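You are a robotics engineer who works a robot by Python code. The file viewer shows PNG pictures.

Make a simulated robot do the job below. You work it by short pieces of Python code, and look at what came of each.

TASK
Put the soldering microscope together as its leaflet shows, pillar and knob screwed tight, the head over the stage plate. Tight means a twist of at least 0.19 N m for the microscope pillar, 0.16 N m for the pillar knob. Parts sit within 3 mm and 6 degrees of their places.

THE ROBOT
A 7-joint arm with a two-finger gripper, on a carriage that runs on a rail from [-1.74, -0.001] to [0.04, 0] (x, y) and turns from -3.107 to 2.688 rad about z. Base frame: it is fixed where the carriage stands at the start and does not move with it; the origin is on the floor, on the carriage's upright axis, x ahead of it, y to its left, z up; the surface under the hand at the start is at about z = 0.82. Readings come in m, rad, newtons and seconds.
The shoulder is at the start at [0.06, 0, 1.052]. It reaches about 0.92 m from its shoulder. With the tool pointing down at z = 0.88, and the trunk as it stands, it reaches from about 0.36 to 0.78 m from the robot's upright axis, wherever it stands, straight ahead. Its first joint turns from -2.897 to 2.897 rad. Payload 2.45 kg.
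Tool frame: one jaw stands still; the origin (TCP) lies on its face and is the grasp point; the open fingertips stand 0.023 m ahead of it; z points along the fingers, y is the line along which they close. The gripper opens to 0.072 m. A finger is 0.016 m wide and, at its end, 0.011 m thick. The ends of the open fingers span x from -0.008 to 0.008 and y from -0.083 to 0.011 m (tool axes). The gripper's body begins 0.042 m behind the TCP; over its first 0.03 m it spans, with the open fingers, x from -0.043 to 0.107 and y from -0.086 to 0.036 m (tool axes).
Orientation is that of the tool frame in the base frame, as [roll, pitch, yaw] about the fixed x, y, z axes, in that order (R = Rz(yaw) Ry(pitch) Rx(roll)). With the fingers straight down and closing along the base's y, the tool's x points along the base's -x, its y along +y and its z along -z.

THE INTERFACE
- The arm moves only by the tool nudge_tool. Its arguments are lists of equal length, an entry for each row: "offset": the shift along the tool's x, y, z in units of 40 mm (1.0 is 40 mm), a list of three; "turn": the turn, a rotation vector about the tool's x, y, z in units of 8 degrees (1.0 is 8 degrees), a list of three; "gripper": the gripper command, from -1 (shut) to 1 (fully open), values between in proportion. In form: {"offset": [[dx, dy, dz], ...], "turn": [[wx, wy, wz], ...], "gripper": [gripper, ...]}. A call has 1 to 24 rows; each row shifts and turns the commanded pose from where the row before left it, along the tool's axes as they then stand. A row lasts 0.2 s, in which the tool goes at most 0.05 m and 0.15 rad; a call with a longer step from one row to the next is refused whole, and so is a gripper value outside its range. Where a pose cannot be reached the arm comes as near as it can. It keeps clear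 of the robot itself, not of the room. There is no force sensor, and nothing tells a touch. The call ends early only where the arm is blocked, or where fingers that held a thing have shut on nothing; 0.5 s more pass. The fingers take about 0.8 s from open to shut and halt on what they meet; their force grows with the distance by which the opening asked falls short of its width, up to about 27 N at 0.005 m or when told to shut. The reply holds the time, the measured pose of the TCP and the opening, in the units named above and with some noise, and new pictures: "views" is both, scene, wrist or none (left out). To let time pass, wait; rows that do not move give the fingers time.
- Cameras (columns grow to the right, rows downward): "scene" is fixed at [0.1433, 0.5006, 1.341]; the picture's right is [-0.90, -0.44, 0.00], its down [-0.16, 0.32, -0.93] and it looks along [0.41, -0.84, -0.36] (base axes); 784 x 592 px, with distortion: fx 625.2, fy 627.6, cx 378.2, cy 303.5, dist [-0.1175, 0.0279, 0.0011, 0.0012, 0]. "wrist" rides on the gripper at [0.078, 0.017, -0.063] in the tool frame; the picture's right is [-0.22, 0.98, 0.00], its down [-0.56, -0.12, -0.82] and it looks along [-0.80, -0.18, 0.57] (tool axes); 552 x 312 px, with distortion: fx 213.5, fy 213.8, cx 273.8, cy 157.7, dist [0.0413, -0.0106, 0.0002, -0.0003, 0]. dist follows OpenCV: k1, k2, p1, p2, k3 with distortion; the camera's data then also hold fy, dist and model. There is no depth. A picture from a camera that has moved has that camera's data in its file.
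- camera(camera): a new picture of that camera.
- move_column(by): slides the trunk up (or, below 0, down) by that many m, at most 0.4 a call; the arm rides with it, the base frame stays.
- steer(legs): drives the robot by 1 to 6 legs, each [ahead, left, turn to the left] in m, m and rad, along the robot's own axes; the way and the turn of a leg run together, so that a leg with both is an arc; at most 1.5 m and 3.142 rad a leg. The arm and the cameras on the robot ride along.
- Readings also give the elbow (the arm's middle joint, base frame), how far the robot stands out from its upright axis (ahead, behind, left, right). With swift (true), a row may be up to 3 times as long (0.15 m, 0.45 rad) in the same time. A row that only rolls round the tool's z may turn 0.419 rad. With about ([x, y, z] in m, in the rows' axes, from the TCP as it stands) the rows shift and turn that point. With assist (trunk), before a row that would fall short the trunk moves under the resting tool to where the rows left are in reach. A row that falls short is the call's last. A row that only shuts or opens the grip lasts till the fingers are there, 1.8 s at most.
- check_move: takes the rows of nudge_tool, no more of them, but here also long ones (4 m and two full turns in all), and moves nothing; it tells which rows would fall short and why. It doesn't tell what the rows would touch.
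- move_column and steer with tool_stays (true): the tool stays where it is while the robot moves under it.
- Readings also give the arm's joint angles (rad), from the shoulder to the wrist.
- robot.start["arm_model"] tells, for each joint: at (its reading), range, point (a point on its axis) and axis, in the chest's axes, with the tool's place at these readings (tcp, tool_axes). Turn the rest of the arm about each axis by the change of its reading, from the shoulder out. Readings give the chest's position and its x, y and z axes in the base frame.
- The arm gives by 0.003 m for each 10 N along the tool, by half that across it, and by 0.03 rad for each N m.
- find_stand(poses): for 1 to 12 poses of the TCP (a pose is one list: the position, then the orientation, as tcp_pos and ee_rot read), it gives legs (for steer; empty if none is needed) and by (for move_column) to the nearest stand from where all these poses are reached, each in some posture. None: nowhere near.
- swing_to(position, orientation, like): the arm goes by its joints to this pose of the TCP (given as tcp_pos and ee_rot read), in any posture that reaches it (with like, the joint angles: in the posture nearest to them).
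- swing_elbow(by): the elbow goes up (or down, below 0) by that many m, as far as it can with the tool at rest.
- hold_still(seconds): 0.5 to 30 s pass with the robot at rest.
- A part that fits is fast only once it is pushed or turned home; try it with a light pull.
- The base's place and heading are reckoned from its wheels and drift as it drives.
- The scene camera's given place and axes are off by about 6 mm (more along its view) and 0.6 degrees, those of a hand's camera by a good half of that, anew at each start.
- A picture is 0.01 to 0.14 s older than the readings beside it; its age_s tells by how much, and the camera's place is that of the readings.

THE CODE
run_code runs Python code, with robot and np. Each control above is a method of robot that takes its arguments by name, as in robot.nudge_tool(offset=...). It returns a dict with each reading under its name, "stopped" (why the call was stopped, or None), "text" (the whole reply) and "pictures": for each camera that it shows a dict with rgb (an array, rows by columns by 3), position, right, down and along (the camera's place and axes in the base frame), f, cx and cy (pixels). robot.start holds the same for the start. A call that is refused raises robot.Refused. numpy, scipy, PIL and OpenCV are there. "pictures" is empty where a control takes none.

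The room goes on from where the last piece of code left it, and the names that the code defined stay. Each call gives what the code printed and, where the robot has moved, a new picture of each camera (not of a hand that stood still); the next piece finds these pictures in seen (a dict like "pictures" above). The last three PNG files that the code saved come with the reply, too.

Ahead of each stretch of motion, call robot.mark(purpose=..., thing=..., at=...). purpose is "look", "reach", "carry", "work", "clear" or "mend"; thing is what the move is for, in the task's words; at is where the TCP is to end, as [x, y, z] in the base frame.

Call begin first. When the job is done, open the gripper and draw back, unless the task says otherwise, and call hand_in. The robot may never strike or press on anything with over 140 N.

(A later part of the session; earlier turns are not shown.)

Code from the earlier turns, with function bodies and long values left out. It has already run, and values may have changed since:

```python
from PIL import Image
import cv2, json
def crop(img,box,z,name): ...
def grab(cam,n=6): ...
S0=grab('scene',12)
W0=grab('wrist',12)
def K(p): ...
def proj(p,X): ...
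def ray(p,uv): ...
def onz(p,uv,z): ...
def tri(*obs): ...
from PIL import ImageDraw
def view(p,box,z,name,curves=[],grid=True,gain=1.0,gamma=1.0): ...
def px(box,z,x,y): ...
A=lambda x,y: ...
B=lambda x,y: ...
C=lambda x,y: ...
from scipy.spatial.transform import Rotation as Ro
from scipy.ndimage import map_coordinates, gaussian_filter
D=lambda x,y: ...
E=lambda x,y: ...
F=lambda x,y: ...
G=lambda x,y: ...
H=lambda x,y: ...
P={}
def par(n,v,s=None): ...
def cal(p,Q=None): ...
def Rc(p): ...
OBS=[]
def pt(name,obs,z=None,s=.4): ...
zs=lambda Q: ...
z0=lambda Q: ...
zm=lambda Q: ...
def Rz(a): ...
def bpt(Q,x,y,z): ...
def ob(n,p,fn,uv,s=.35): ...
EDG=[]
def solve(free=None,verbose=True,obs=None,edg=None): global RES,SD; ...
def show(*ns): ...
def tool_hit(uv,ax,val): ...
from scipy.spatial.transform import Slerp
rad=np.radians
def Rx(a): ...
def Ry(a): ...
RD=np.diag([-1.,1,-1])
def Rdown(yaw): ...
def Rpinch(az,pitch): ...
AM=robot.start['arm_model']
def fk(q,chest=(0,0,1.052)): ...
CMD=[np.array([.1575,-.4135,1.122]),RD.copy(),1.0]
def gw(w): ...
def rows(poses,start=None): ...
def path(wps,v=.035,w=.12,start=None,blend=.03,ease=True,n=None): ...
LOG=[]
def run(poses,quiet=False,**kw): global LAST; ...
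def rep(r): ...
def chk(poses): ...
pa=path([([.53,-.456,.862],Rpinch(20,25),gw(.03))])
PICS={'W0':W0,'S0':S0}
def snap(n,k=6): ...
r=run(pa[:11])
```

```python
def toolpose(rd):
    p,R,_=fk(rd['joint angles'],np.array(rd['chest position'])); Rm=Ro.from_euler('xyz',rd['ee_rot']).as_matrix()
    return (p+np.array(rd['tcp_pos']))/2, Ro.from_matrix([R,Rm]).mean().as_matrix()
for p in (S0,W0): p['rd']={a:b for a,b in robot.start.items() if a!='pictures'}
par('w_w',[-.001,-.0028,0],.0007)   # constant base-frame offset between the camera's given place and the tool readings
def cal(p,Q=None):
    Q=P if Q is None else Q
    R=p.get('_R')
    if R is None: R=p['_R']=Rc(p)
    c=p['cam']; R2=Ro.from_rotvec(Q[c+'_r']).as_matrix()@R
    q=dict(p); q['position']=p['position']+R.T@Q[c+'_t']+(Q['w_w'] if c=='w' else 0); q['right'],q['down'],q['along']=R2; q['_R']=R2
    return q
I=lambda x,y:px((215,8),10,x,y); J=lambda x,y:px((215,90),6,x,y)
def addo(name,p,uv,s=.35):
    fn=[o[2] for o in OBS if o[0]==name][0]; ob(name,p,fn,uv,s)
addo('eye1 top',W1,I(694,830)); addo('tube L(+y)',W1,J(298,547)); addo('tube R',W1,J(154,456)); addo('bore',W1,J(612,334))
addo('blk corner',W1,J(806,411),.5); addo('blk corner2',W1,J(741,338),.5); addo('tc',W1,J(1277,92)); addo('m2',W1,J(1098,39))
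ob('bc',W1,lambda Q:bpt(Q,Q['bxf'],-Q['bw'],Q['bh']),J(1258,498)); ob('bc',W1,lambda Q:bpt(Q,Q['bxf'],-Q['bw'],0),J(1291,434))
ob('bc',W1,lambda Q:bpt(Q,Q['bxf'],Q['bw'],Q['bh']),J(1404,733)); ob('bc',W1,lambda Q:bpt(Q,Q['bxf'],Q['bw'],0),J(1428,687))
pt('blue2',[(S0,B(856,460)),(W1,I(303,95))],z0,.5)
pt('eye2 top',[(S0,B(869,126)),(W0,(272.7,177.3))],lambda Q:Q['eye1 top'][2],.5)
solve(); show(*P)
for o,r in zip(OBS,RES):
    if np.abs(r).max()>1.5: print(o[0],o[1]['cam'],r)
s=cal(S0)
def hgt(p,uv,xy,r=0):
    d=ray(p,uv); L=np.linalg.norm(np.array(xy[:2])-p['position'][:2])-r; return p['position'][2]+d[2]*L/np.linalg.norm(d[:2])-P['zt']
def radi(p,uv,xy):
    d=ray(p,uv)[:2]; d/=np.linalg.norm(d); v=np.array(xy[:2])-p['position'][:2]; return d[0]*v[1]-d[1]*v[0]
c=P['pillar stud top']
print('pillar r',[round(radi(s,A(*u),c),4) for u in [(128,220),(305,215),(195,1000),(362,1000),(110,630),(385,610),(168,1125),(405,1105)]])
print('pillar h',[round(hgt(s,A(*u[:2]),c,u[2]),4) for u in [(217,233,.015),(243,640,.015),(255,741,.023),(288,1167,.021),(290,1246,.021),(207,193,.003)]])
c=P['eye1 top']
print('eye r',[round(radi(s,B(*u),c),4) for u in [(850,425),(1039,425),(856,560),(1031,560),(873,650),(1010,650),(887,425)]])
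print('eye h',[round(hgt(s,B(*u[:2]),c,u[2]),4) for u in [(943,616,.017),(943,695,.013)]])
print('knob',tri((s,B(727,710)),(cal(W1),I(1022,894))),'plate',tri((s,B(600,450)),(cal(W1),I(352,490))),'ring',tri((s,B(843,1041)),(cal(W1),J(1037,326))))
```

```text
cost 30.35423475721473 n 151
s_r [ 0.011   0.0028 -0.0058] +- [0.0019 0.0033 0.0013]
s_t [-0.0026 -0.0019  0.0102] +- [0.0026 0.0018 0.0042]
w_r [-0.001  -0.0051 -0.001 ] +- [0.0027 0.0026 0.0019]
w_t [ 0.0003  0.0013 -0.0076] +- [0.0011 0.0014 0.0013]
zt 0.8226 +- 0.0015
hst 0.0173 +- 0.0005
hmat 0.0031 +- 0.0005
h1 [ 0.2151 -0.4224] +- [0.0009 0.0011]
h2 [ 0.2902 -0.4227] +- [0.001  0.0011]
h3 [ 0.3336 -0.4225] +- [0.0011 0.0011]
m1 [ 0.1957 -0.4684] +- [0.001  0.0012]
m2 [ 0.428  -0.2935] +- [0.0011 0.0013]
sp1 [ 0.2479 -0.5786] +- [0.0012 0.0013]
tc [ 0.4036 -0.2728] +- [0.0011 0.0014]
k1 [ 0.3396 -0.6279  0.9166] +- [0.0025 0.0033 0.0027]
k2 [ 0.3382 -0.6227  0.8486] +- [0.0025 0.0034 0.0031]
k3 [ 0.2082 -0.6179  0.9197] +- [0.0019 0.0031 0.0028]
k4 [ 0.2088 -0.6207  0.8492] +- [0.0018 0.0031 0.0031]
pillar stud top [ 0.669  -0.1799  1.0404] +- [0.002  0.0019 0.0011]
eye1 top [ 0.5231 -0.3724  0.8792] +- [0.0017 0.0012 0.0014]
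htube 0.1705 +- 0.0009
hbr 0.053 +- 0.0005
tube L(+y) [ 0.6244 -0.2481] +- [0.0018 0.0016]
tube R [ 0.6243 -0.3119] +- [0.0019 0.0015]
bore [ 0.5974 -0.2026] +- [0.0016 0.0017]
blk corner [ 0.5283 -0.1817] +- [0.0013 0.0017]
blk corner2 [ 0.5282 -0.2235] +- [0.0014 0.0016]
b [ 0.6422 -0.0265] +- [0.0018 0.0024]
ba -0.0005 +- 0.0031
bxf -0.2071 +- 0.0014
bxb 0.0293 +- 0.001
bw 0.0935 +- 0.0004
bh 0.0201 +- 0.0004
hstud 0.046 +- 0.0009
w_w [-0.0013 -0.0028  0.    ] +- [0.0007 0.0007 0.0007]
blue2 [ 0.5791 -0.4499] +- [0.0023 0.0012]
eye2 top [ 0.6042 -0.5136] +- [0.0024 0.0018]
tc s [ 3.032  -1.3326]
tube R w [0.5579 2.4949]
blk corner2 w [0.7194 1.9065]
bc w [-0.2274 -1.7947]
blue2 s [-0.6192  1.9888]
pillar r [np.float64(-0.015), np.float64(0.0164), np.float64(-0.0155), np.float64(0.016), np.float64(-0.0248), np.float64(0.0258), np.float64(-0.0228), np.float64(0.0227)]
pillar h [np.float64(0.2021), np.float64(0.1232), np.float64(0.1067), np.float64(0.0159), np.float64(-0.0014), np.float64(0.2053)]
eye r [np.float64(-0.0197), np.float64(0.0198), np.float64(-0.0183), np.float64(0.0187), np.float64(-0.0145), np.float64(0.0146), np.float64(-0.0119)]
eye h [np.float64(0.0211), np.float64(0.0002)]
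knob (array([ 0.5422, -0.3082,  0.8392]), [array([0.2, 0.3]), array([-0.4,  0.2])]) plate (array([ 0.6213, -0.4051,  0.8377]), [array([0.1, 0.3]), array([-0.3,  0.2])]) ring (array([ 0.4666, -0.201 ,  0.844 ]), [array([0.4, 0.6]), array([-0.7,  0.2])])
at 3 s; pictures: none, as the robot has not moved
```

```python
def dims(s=.003,**k):
    for n,v in k.items(): par(n,v,s)
par('pl',[.6213,-.4051]); dims(pl_h=.015,pl_r=.047,pl_t=.005)
par('e1',P['eye1 top'][:2]); par('e2',P['eye2 top']); dims(e_rb=.0145,e_hb=.021,e_r=.0185,e_h=.0567,e_rt=.0197,e_rl=.012)
par('kn',[.5422,-.3082]); dims(k_r=.0178,k_h=.0168)
par('pi',P['pillar stud top'][:2]); dims(p_r=.0157,p_rf=.0227,p_hf=.0165,p_rc=.0253,p_c0=.107,p_c1=.1235,p_h=.2025,p_hs=.218,p_rs=.003)
par('br',P['bore']); par('bra',-.005,.1); dims(r_ri=.0162,r_ro=.025,r_h=.053,r_d=.131,r_Ri=.037,r_Ro=.0445,r_H=.0214,r_bx=.069,r_bw=.021)
par('hd',[.672,-.280]); par('hda',0.,.1); dims(h_r0=.027,h_z0=.027,h_r1=.0355,h_z1=.048,h_r2=.039,h_z2=.10,h_tx=.047,h_ty=.032,h_tz=.1705,h_tr=.0175,h_ti=.015,h_tl=.023); par('h_ta',rad(45),rad(5))
dims(b_rr=.048,b_rd=.003,b_rb=.0255,b_hb=.0335,b_rs=.006,b_d=.131)
def frame(n,a=None):
    return lambda Q:(np.r_[Q[n],Q['zt']],Rz(Q[a]) if a else np.eye(3))
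FR0={'plate':frame('pl'),'e1':frame('e1'),'e2':frame('e2'),'knob':frame('kn'),'pillar':frame('pi'),'bracket':frame('br','bra'),'head':frame('hd','hda'),'base':frame('b','ba')}
FR=dict(FR0)
for p in PICS.values(): p['fr']=dict(FR)
def sub(fr,fn):
    def f(Q):
        o,R=fr(Q); o2,R2=fn(Q); return o+R@np.array(o2,float),R@R2
    return f
def ev(e):
    if not isinstance(e,str): return lambda Q:e
    c=compile(e,'e','eval'); return lambda Q:float(eval(c,{},Q))
I3=np.eye(3)
def tubefr(fr,sg): return sub(fr,lambda Q:([-Q['h_tx'],sg*Q['h_ty'],Q['h_tz']],Ry(-Q['h_ta'])))
def model(part,fr):
    """curves: (kind,frame,args); solids"""
    C=[];S=[]
    def cyl(r,z0,z1,f=fr,e='bts',ri=0):
        S.append(('c',f,[ev(x) for x in (r,z0,z1,ri)]))
        if 'b' in e: cir(r,z0,f)
        if 't' in e: cir(r,z1,f)
        if 's' in e: C.append(('s',f,[ev(x) for x in (r,z0,z1)],f'{part} sil {r}'))
    def cir(r,z,f=fr): C.append(('c',f,[ev(r),ev(z)],f'{part} cir {r} {z}'))
    def box(*a,f=fr,e=True):
        a=[ev(x) for x in a]; S.append(('b',f,a))
        if e:
            for ax in range(3):
                for i in (0,1):
                    for j in (0,1):
                        o=[k for k in range(3) if k!=ax]; A_=[0]*3;B_=[0]*3
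                        A_[ax]=a[2*ax];B_[ax]=a[2*ax+1];A_[o[0]]=B_[o[0]]=a[2*o[0]+i];A_[o[1]]=B_[o[1]]=a[2*o[1]+j]
                        C.append(('l',f,A_+B_,f'{part} line {ax}{i}{j}'))
    if part=='plate': cyl('pl_r','pl_h-pl_t','pl_h',e='bt')
    if part in('e1','e2'): cyl('e_rb',0,'e_hb',e='bs'); cyl('e_r','e_hb','e_h-.008',e='bs'); cyl('e_r','e_h-.008','e_h',e=''); cyl('e_rt','e_h-.001','e_h',e='t'); cir('e_rl','e_h+.0002')
    if part=='knob': cyl('k_r',0,'k_h')
    if part=='pillar': cyl('p_rf',0,'p_hf'); cyl('p_r','p_hf','p_c0',e='s'); cyl('p_rc','p_c0','p_c1'); cyl('p_r','p_c1','p_h',e='bts'); cyl('p_r-.003','p_h','p_h+.003',e=''); cyl('p_rs','p_h+.003','p_hs',e='s')
    if part=='bracket':
        cyl('r_ro',0,'r_h',ri='r_ri'); cir('r_ri','r_h'); f=sub(fr,lambda Q:([-Q['r_d'],0,0],I3)); cyl('r_Ro',0,'r_H',f,ri='r_Ri'); cir('r_Ri','r_H',f); cir('r_Ri',0,f)
        box('-r_bx',-.018,'-r_bw','r_bw',0,'r_h'); box(-.092,-.06,-.021,.021,0,'r_H',e=False)
        f=sub(fr,lambda Q:([-Q['r_kx'],0,Q['r_kz']],Rx(np.pi/2))); cyl('r_kr','-r_ky','r_ky',f,e='bt')
    if part=='head':
        cyl('h_r0',0,'h_z0',e='bs'); cyl('h_r1','h_z0','h_z1',e='bs'); cyl('h_r2','h_z1','h_z2',e='bs'); box(-.034,.034,-.052,.052,.1,.139,e=False)
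        f=sub(fr,lambda Q:([0,0,.08],Rx(np.pi/2))); cyl(.016,-.054,.054,f,e='')
        for sg in (1,-1): f=tubefr(fr,sg); cyl('h_tr','-h_tl',0,f); cir('h_ti',0,f); cyl('h_tr',-.07,'-h_tl',f,e='')
    if part=='base':
        box('bxf','bxb','-bw','bw',0,'bh'); cyl('b_rb','bh','b_hb',e='bt'); cyl('b_rs','b_hb','hstud',e='s'); f=sub(fr,lambda Q:([-Q['b_d'],0,0],I3)); C.append(('v',f,[ev('b_rr'),ev('bh-.0013')],'recess'))
    return C,S
dims(r_kx=.046,r_kz=.028,r_kr=.019,r_ky=.037)
def inside(S,X,m=.0004):
    hit=np.zeros(X.shape[:-1],bool)
    for k,f,a in S:
        o,R=f(P); Y=(X-o)@R; a=[x(P) for x in a]
        if k=='c': r=np.hypot(Y[...,0],Y[...,1]); hit|=(r<a[0]-m)&(Y[...,2]>a[1]+m*.3)&(Y[...,2]<a[2]-m*.3)&((r>a[3]+m)|(a[3]==0))
        else: hit|=np.all([(Y[...,i]>a[2*i]+m)&(Y[...,i]<a[2*i+1]-m) for i in range(3)],0)
    return hit
def robot_solids(p):
    T=toolpose(p['rd']); f=lambda Q:T; w=p['rd']['opening']; b=lambda *a:('b',f,[ev(x) for x in a])
    S=[b(-.0105,.0105,-.002,.017,-.05,.026),b(-.0105,.0105,-w-.017,-w+.002,-.05,.026),b(-.045,.026,-.089,.039,-.085,-.04)]
    if p['cam']=='s':
        S+=[b(0,.11,-.005,.04,-.1,-.045),('c',f,[ev(x) for x in (.048,-.2,-.07,0)])]
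        J_=fk(p['rd']['joint angles'],np.array(p['rd']['chest position']))[2]
        for a,c in [(J_[1],J_[3]),(J_[3],J_[4]),(J_[4],J_[5])]:
            L=np.linalg.norm(c-a); R=Ro.align_vectors([(c-a)/L],[[0,0,1]])[0].as_matrix(); S.append(('c',lambda Q,a=a,R=R:(a,R),[ev(x) for x in (.07,-.05,L+.05,0)]))
    return S
def wmask(p):
    if 'mask' in p: return p['mask']
    m=np.zeros((312,552),np.uint8); w=p['rd']['opening']; t=(0.0723-w)/(0.0723-.048)
    cv2.fillPoly(m,[np.array([(30,312),(66,243),(82,235),(332,213),(352,222),(376,312)])],1)
    cv2.fillPoly(m,[np.array([(274,107),(294,104),(300,120),(306,160),(312,220),(281,220),(274,198)])],1)
    g=lambda w:w/(0.107+.18*w); u=g(w)/g(.0723)
    a=np.array([(156,127),(171,143),(141,227),(136,235),(80,238),(103,187),(138,133)],float); b0=np.array([(284,106),(276,120),(276,205),(276,220),(240,222),(250,170),(260,108)],float)
    cv2.fillPoly(m,[(b0+(a-b0)*u).round().astype(np.int32)],1); m[:3]=1
    p['mask']=cv2.dilate(m,np.ones((5,5),np.uint8)); return p['mask']
def curves(p,parts=None,step=2.):
    c=cal(p); M={k:model(k,f) for k,f in p['fr'].items() if f is not None}; S=sum([m[1] for m in M.values()],[])+(robot_solids(p) if p['cam']=='s' else []); out=[]
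    h,w=p['rgb'].shape[:2]
    for part in (parts or M):
        if part not in M: continue
        for k,f,a,name in M[part][0]:
            o,R=f(P); v=[x(P) for x in a]; cl=R.T@(c['position']-o); sc=c['f']/max(np.linalg.norm(cl),.05)/step
            if k in 'cv':
                t=np.linspace(0,2*np.pi,int(np.clip(6.3*v[0]*sc,16,120)),endpoint=False)
                def mk(t,f=f,a=a):
                    U=np.stack([np.cos(t),np.sin(t),0*t],1)
                    def fn(Q): o,R=f(Q); return o+(U*a[0](Q)+[0,0,a[1](Q)])@R.T
                    return fn
                sets=[(mk,t)]
            elif k=='s':
                d=np.hypot(*cl[:2])
                if d<=v[0]: continue
                sets=[]
                for sg in (1,-1):
                    an=np.arctan2(cl[1],cl[0])+sg*np.arccos(v[0]/d)
                    def mk(t,f=f,a=a,an=an):
                        def fn(Q):
                            o,R=f(Q); r=a[0](Q); z=a[1](P)+t*(a[2](P)-a[1](P)); return o+np.stack([r*np.cos(an)+0*t,r*np.sin(an)+0*t,z],1)@R.T
                        return fn
                    sets.append((mk,np.linspace(.15,.85,int(np.clip((v[2]-v[1])*sc,2,30)))))
            else:
                def mk(t,f=f,a=a):
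                    def fn(Q): o,R=f(Q); v=np.array([x(Q) for x in a]); return o+(v[:3]+t[:,None]*(v[3:]-v[:3]))@R.T
                    return fn
                sets=[(mk,np.linspace(.08,.92,int(np.clip(np.linalg.norm(np.subtract(v[3:],v[:3]))*sc/1.5,3,40))))]
            for mk,t in sets:
                X=mk(t)(P); Y=(X-c['position'])@Rc(c).T; uv=proj(c,X); tg=proj(c,mk(t+1e-3)(P))-uv; tg/=np.linalg.norm(tg,axis=1)[:,None]+1e-12
                ok=(Y[:,2]>.01)&(np.hypot(Y[:,0],Y[:,1])<1.6*Y[:,2])&(uv[:,0]>4)&(uv[:,0]<w-5)&(uv[:,1]>4)&(uv[:,1]<h-5)
                if not ok.any(): continue
                dv=c['position']-X; L=np.linalg.norm(dv,axis=1)[:,None]; dv/=L; ss=np.r_[np.arange(.001,.03,.001),np.arange(.03,.4,.003)]
                X0=X+([0,0,.002] if k=='v' else 0)
                ok&=~(inside(S,X0[:,None]+dv[:,None]*ss[None,:,None])&(ss[None]<L)).any(1)
                if p['cam']=='w': ok&=wmask(p)[np.clip(uv[:,1].round().astype(int),0,h-1),np.clip(uv[:,0].round().astype(int),0,w-1)]==0
                if ok.any(): out.append((name,mk,t[ok],uv[ok],np.stack([-tg[ok,1],tg[ok,0]],1),k))
    return out
def edges(p,parts=None,win=2.,thr=5.,sig=.45,sep=1.6):
    cs=curves(p,parts); out=[]
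    if not cs: return out
    img=p['rgb'].astype(float); ss=np.arange(-win-1,win+1.01,.125)
    if 'spl' not in p:
        from scipy.ndimage import spline_filter; p['spl']=[spline_filter(img[...,c]) for c in range(3)]
    dense=curves(p,parts,step=.7)
    for i,(name,mk,t,uv,nr,k) in enumerate(cs):
        prof=0; tg=np.stack([nr[:,1],-nr[:,0]],1)
        for o in (-.7,0,.7):
            XY=uv[:,None]+nr[:,None]*ss[None,:,None]+o*tg[:,None]
            prof=prof+np.stack([map_coordinates(p['spl'][c],[XY[...,1],XY[...,0]],order=3,prefilter=False,mode='nearest') for c in range(3)],-1)/3
        if k=='v': g=((prof[:,16:]+prof[:,:-16])/2-prof[:,8:-8]).mean(-1)
        else: g=np.linalg.norm(prof[:,12:-4]-prof[:,4:-12],axis=-1)/1.732
        s2=ss[8:-8]; pk=np.zeros_like(g,bool); pk[:,1:-1]=(g[:,1:-1]>=g[:,2:])&(g[:,1:-1]>g[:,:-2])
        sc=np.where(pk&(g>thr)&(g>.35*g.max(1)[:,None]),np.sqrt(np.maximum(g,0))*np.exp(-.5*(s2/(win*.7))**2),0); j=sc.argmax(1); ok=sc.max(1)>0
        oth=[d[3] for d in dense if d[0]!=name]
        if oth: ok&=np.linalg.norm(uv[:,None]-np.concatenate(oth)[None],axis=-1).min(1)>sep
        if ok.sum()>=2:
            gg=g[np.arange(len(j)),j][ok]
            out.append((name,p,mk(t[ok]),uv[ok]+nr[ok]*s2[j[ok]][:,None],nr[ok],sig*np.sqrt(1+(12/gg)**2)))
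    return out
def over(p,box,z,name,parts=None,E=None,gamma=.75):
    view(p,box,z,name,gamma=gamma); im=Image.open(name); d=ImageDraw.Draw(im)
    for c in curves(p,parts):
        for x,y in (c[3]+.5-np.array(box[:2]))*z: d.ellipse([x-1,y-1,x+1,y+1],fill=(255,0,0))
    for e in (E or []):
        if e[1] is p:
            for x,y in (e[3]+.5-np.array(box[:2]))*z: d.ellipse([x-1,y-1,x+1,y+1],fill=(0,255,0))
    im.save(name)
over(S0,(190,270,440,530),5,'a.png'); over(W1,(215,8,460,225),6,'b.png'); over(W0,(260,70,520,245),5.5,'c.png')
```

```text
at 3 s; pictures: a.png, b.png, c.png
```

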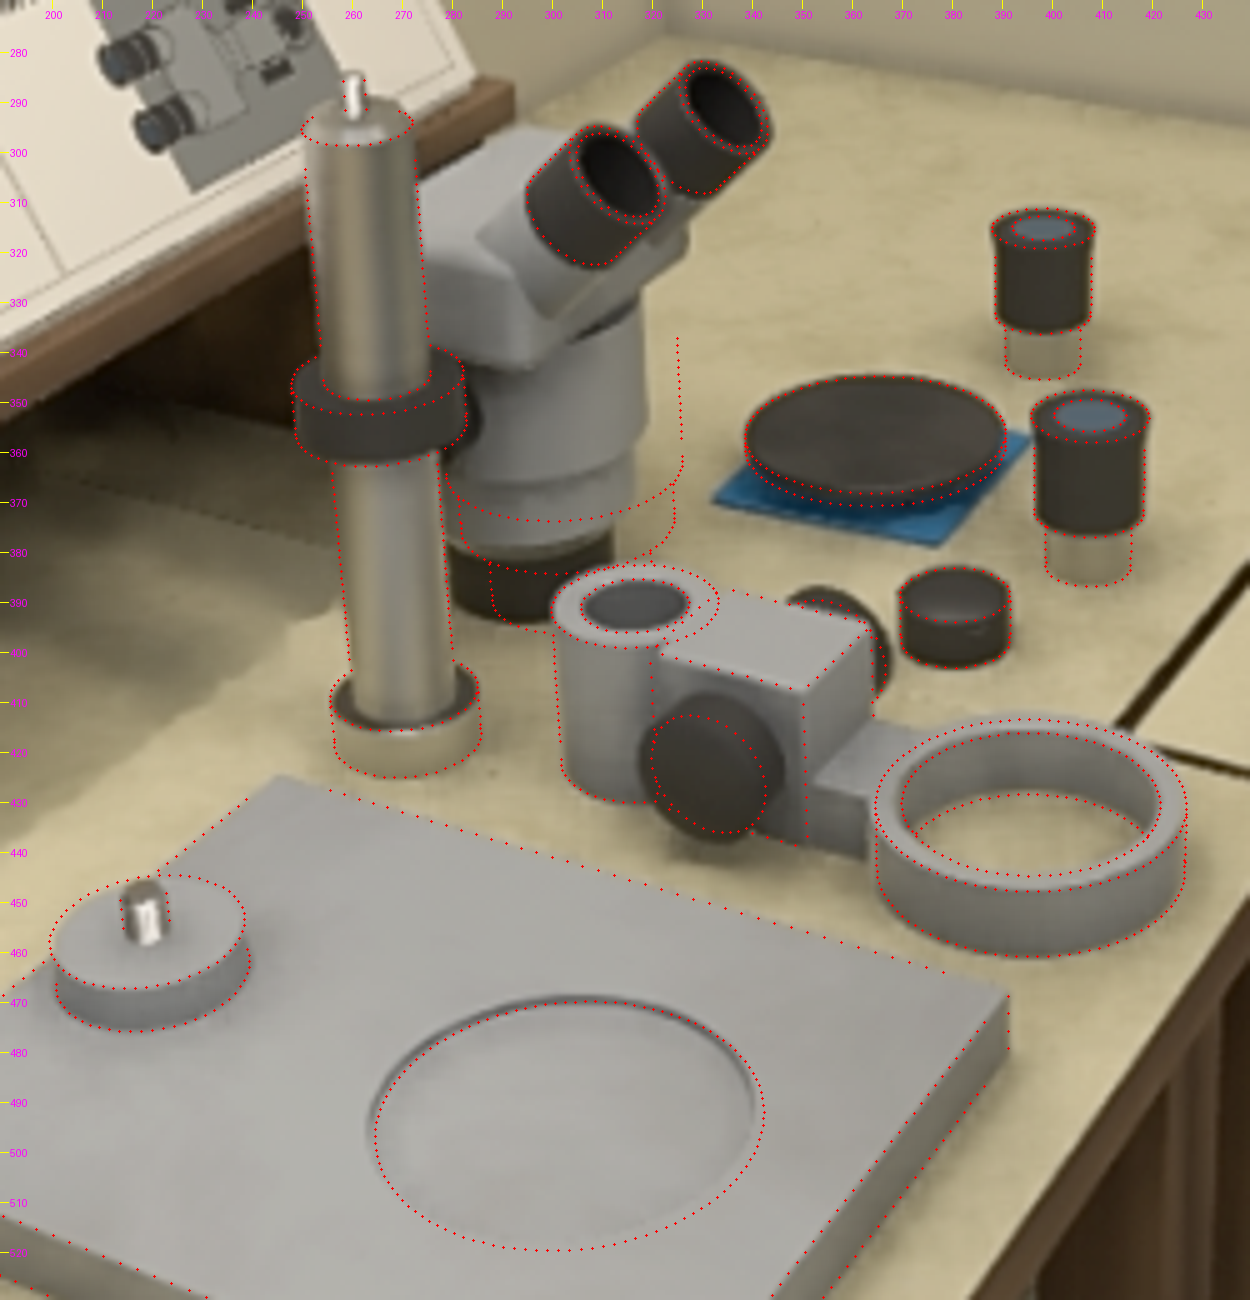

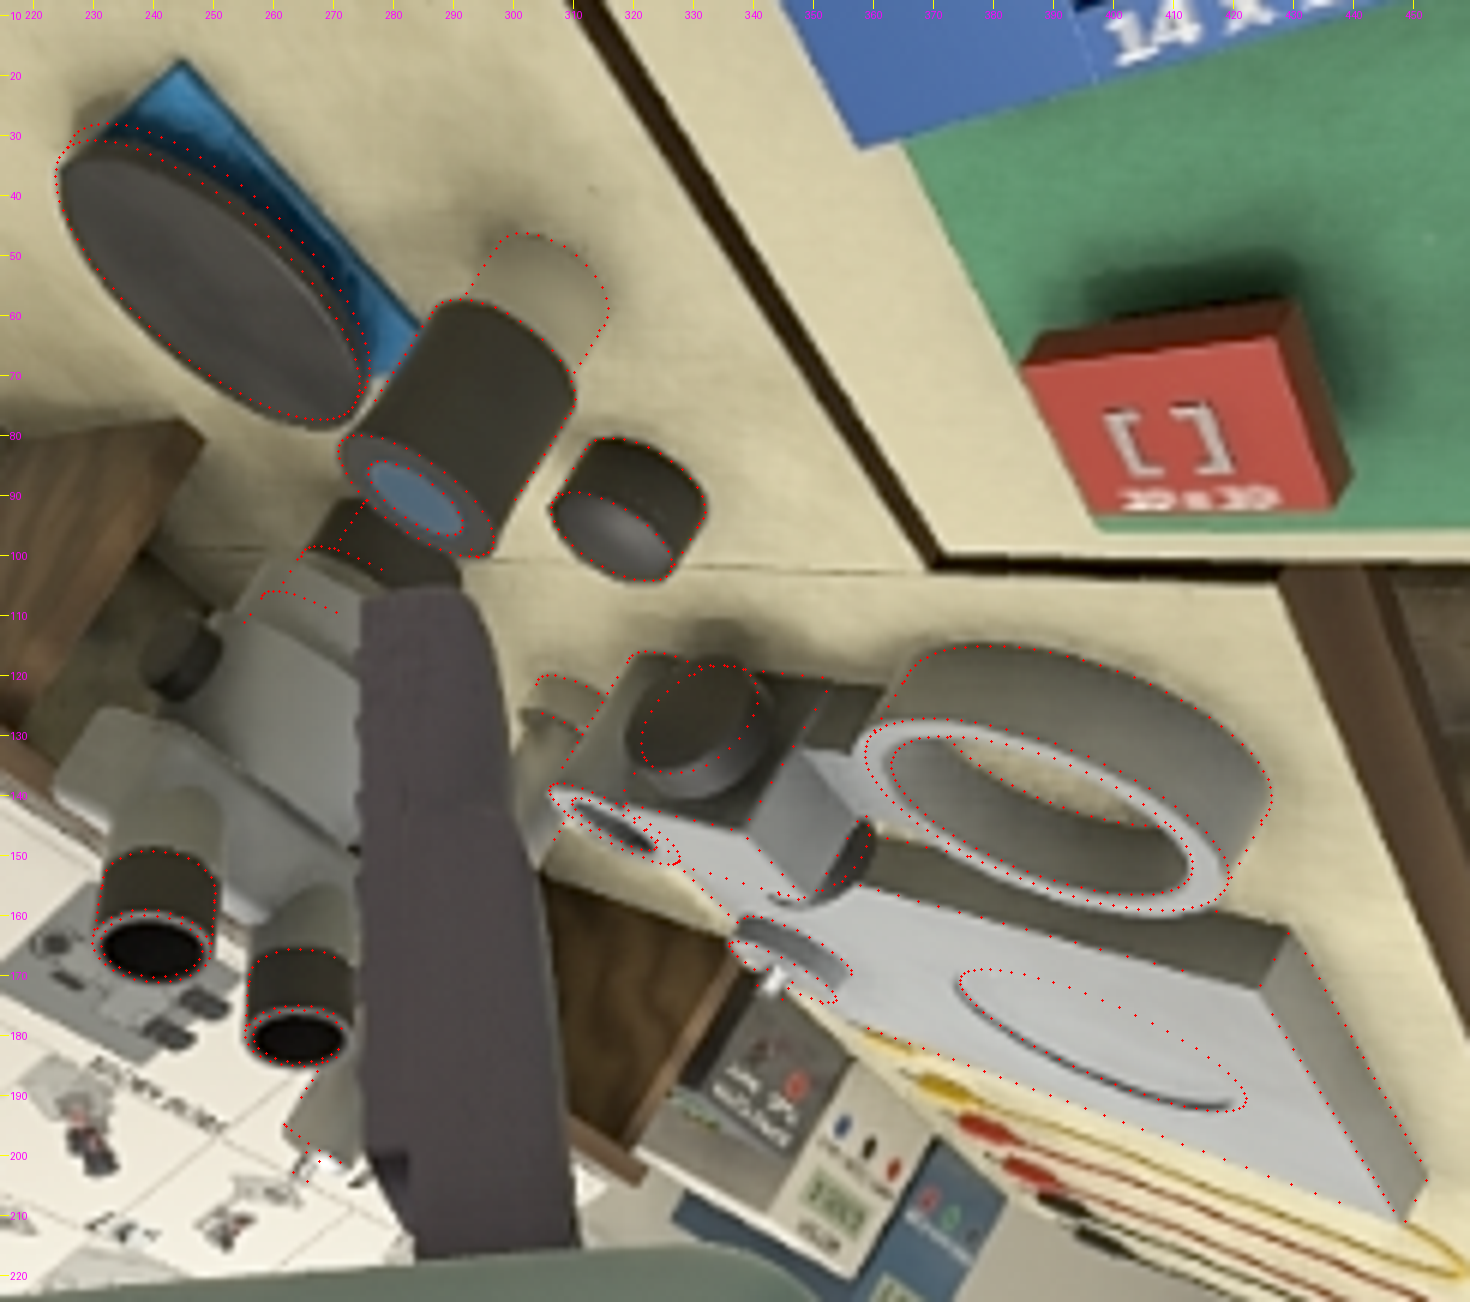

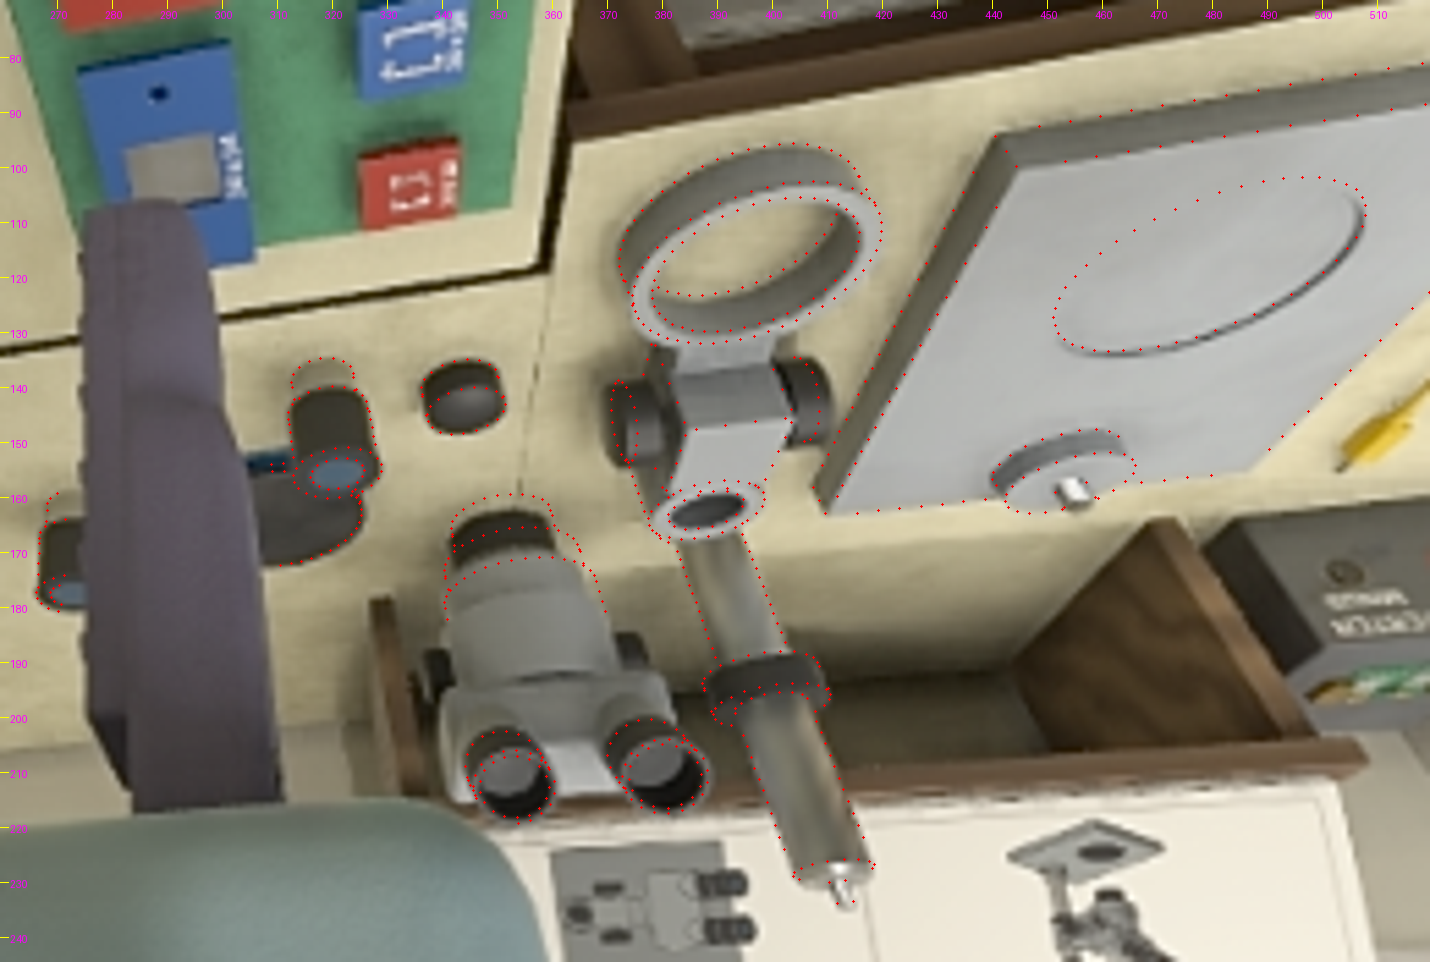

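```python
import time
par('hd',[.6855,-.280]); dims(h_tx=.0608,h_z0=.029,h_z1=.056,h_r0=.028,h_r1=.035,r_kr=.021,r_kz=.027,b_rr=.047,b_d=.130,pl_h=.0165,pl_r=.0465,pl_t=.0045); par('pl',[.6208,-.402])
def refit(pics,free=None,win=2.,it=2,parts=None):
    global EDG
    for i in range(it):
        EDG=[e for e in EDG if not any(e[1] is p for p in pics)]+sum([edges(p,parts,win) for p in pics],[])
        solve(free)
t=time.time(); refit([S0,W0,W1],it=2); print(time.time()-t)
show('s_r','s_t','w_r','w_t','w_w','zt','b','ba','bh',*list(P)[list(P).index('pl'):])
over(S0,(190,270,440,530),5,'a.png',E=EDG); over(W1,(215,8,460,225),6,'b.png',E=EDG)
```

```text
cost 761.0018504390408 n 3052
cost 503.5897909958236 n 3091
47.089089155197144
s_r [ 0.0131  0.0046 -0.0078] +- [0.0006 0.0014 0.0006]
s_t [-0.0015 -0.0042  0.008 ] +- [0.0013 0.001  0.0018]
w_r [ 0.0023 -0.0061 -0.0011] +- [0.001  0.001  0.0006]
w_t [-0.0004 -0.0007 -0.007 ] +- [0.0007 0.0008 0.0009]
w_w [-0.0012 -0.0028  0.    ] +- [0.0006 0.0007 0.0007]
zt 0.8217 +- 0.001
b [ 0.6438 -0.0263] +- [0.0009 0.0012]
ba -0.0001 +- 0.0015
bh 0.0209 +- 0.0001
pl [ 0.6219 -0.4029] +- [0.0011 0.0009]
pl_h 0.0177 +- 0.0002
pl_r 0.0469 +- 0.0002
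pl_t 0.005 +- 0.0002
e1 [ 0.524  -0.3726] +- [0.0009 0.0009]
e2 [ 0.6057 -0.5136] +- [0.0011 0.0009]
e_rb 0.0146 +- 0.0002
e_hb 0.0213 +- 0.0002
e_r 0.0185 +- 0.0001
e_h 0.057 +- 0.0002
e_rt 0.0203 +- 0.0001
e_rl 0.0119 +- 0.0001
kn [ 0.5435 -0.3079] +- [0.0009 0.0009]
k_r 0.0184 +- 0.0001
k_h 0.0175 +- 0.0002
pi [ 0.6702 -0.1798] +- [0.001  0.0011]
p_r 0.0158 +- 0.0001
p_rf 0.0226 +- 0.0002
p_hf 0.0167 +- 0.0002
p_rc 0.025 +- 0.0002
p_c0 0.1089 +- 0.0003
p_c1 0.125 +- 0.0003
p_h 0.2043 +- 0.0004
p_hs 0.218 +- 0.003
p_rs 0.0017 +- 0.0003
br [ 0.5985 -0.2021] +- [0.0009 0.001 ]
bra 0.001 +- 0.0018
r_ri 0.0156 +- 0.0002
r_ro 0.0246 +- 0.0002
r_h 0.0543 +- 0.0002
r_d 0.1296 +- 0.0003
r_Ri 0.0379 +- 0.0001
r_Ro 0.0455 +- 0.0001
r_H 0.0227 +- 0.0001
r_bx 0.0693 +- 0.0003
r_bw 0.0217 +- 0.0002
hd [ 0.6904 -0.2803] +- [0.0011 0.001 ]
hda -0.0016 +- 0.0038
h_r0 0.0277 +- 0.0003
h_z0 0.0294 +- 0.0004
h_r1 0.0364 +- 0.0005
h_z1 0.0607 +- 0.0003
h_r2 0.0426 +- 0.0004
h_z2 0.1 +- 0.003
h_tx 0.0634 +- 0.0015
h_ty 0.0317 +- 0.0002
h_tz 0.1701 +- 0.0015
h_tr 0.0185 +- 0.0001
h_ti 0.0162 +- 0.0012
h_tl 0.0226 +- 0.0021
h_ta 0.7691 +- 0.0276
b_rr 0.0475 +- 0.0001
b_rd 0.003 +- 0.003
b_rb 0.0254 +- 0.0001
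b_hb 0.0337 +- 0.0002
b_rs 0.0059 +- 0.0002
b_d 0.1288 +- 0.0003
r_kx 0.045 +- 0.0003
r_kz 0.0293 +- 0.0002
r_kr 0.0205 +- 0.0002
r_ky 0.0417 +- 0.0002
at 3 s; pictures: a.png, b.png
```

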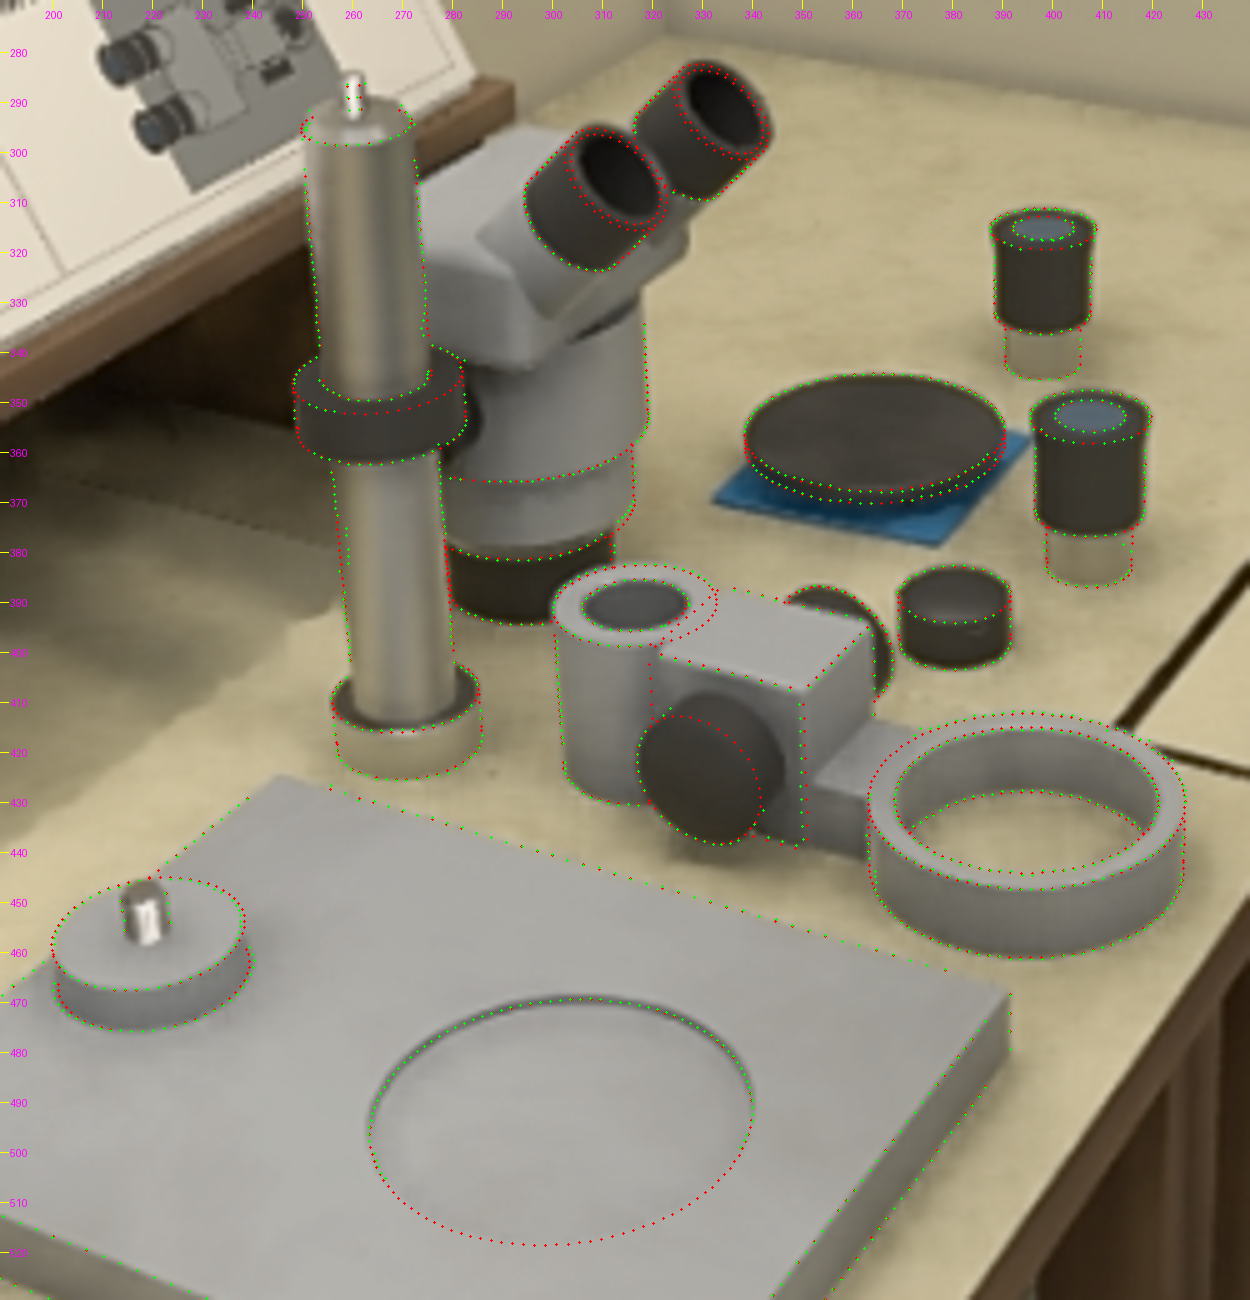

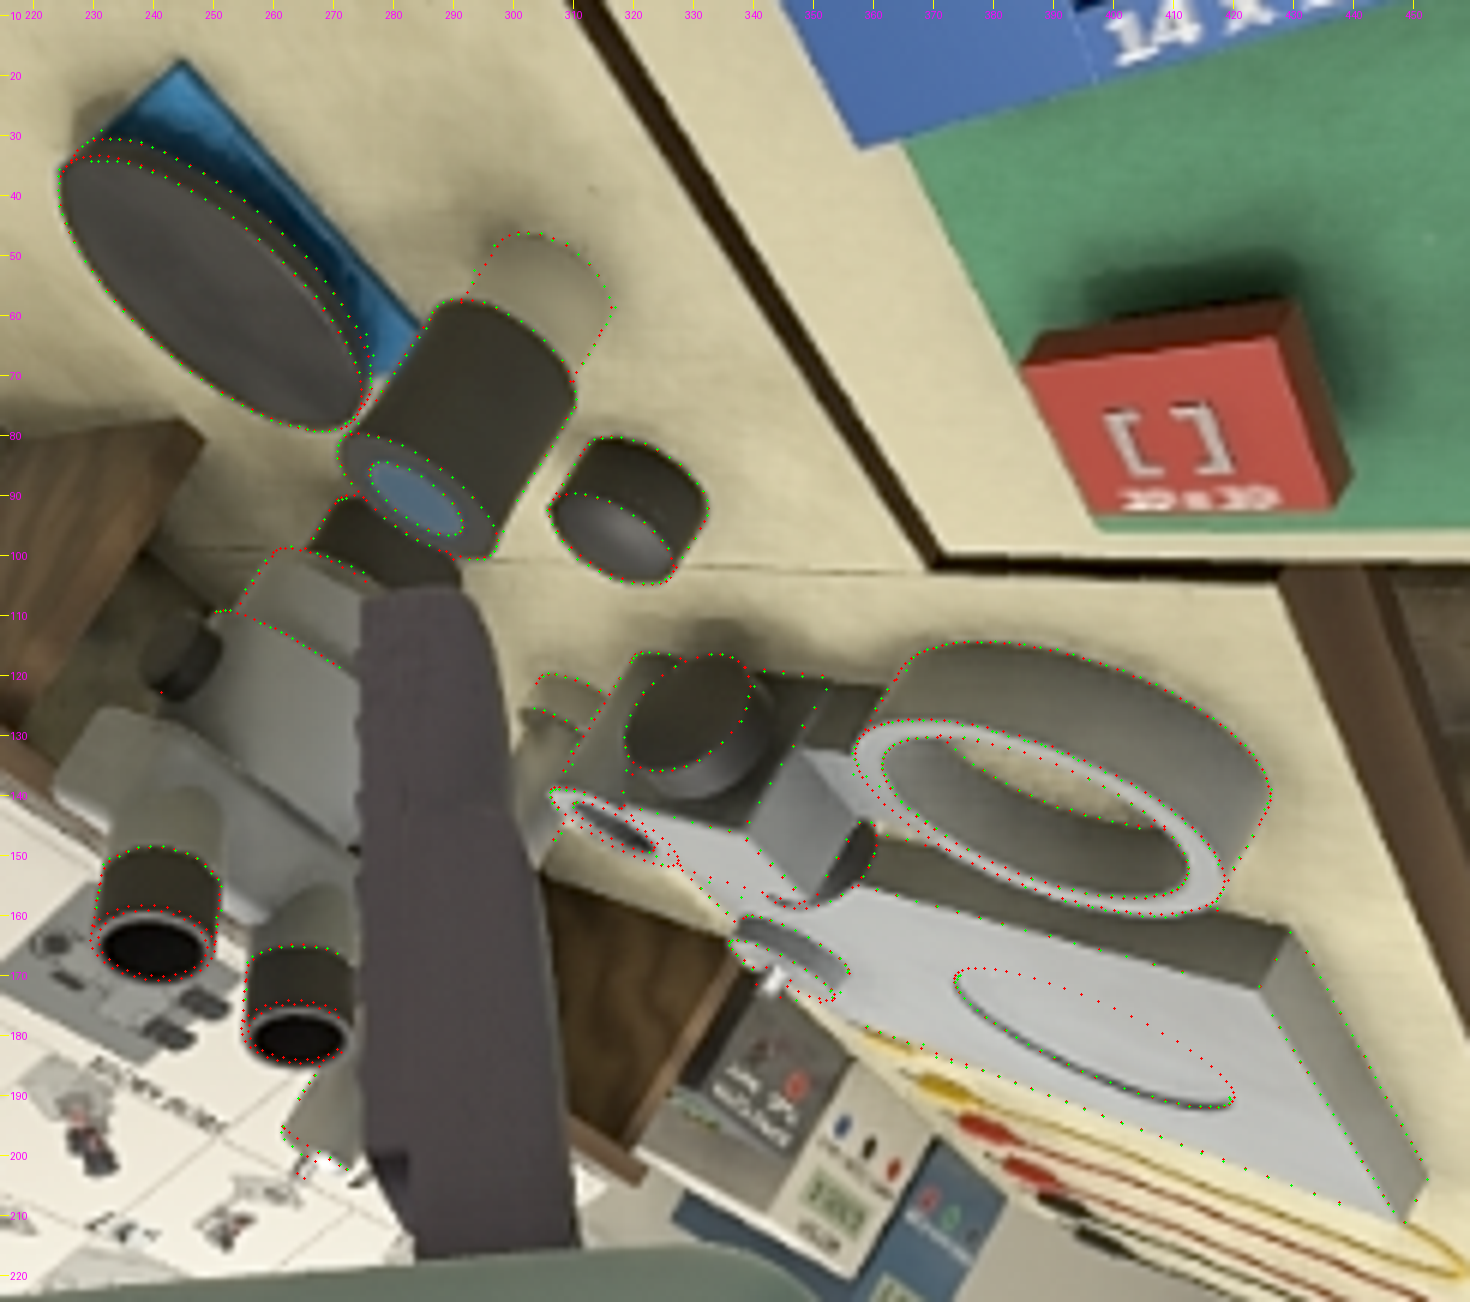

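```python
def snap(n,k=6):
    s=grab('scene',k); s['cam']='s'; w=grab('wrist',k); w['cam']='w'
    for p in (s,w): p['cmd']=list(CMD); p['rd']={a:b for a,b in LAST.items() if a!='pictures'}; p['fr']=dict(FR)
    PICS['S%s'%n]=s; PICS['W%s'%n]=w; globals()['S%s'%n]=s; globals()['W%s'%n]=w
    rr=LAST; p,R,_=fk(rr['joint angles'],np.array(rr['chest position']))
    print('fk-cmd mm',(1000*(p-CMD[0])).round(1),'cam resid world mm',(1000*(w['position']-p-R@[.078,.017,-.063])).round(1))
pa=path([([.5384,-.4438,.848],Rpinch(26,24),gw(.026))],v=.03,w=.1); chk(pa)
r=run(pa); snap(2)
over(W2,(60,0,380,230),4.5,'a.png')
```

```text
every row is in reach
t 5.4 cmd [ 0.5384 -0.4438  0.848 ] meas-cmd mm [-1.4 -1.6  0.1] rot deg [ 0.02 -0.03  0.17] open 0.0266 q [1.597, 1.845, 1.607, 1.314, -1.08, 0.946, -3.012] elbow [0.09, -0.3901, 0.9442] chest z 1.0516
fk-cmd mm [-0.7 -1.  -0.4] cam resid world mm [ 0.4  0.7 -0.5]
at 5 s; pictures: scene, wrist, a.png
```

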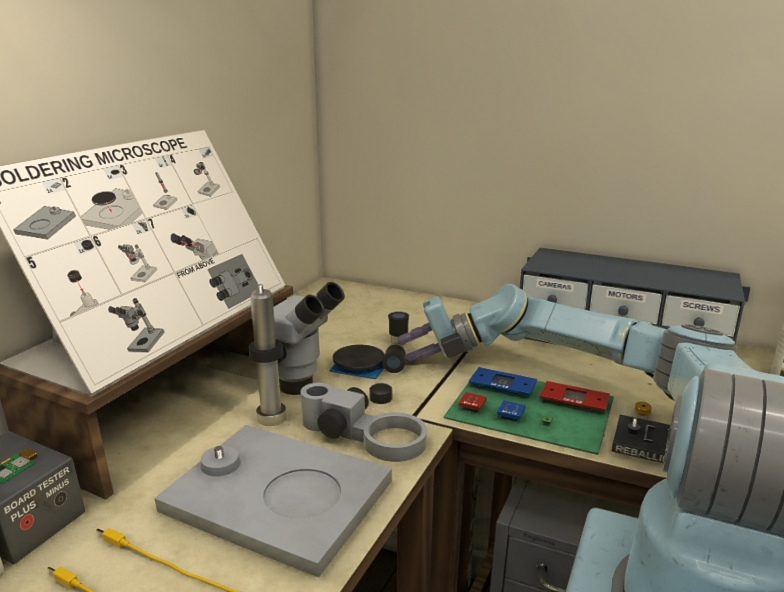

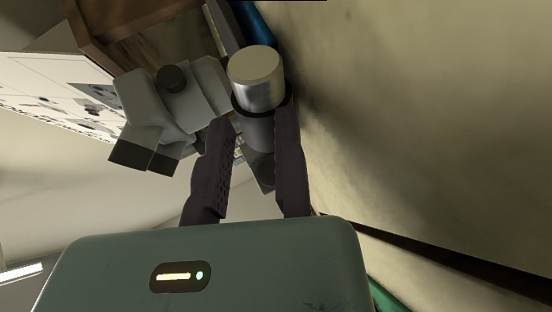

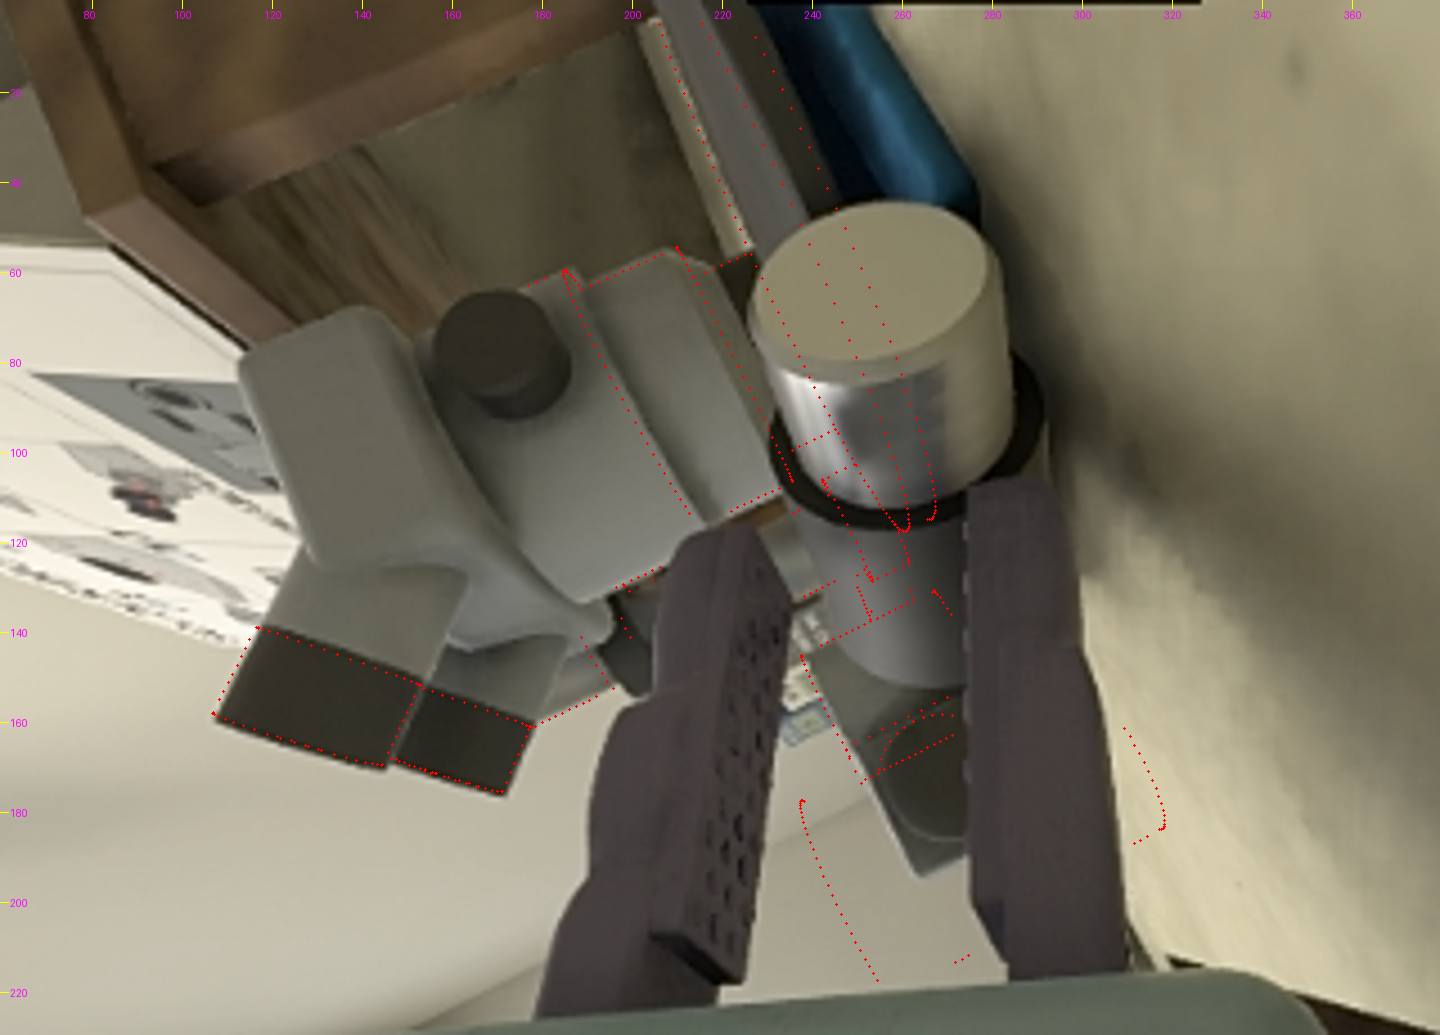

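```python
print(LAST['text'])
view(S2,(320,280,500,420),8,'a.png',gamma=.6)
d=np.abs(S2['rgb'].astype(int)-S0['rgb']).max(2); Image.fromarray(np.clip(d*4,0,255).astype(np.uint8)).resize((1176,888)).save('b.png')
view(W2,(190,0,330,170),8,'c.png',gamma=.55)
```

```text
clock: 5.4
tcp_pos: [0.537, -0.4454, 0.8481]
ee_rot: [-1.989, 0.0, -1.114]
opening: 0.0266
joint angles: [1.597, 1.845, 1.607, 1.314, -1.08, 0.946, -3.012]
elbow: [0.09, -0.3901, 0.9442]
joints allow a turn about the tool's z of: [6.283, 0.0]
trunk travel left (down, up): [-0.535, 0.055]
robot x, y, heading: [0.002, 0.0025, 0.003]
stands out: [0.573, 1.95, 0.219, 0.578]
chest position: [0.0004, -0.0002, 1.0516]
chest axes: [[1.0, 0.0, 0.0002], [0.0, 1.0, -0.0001], [-0.0002, 0.0001, 1.0]]
at 5 s; pictures: a.png, b.png, c.png
```

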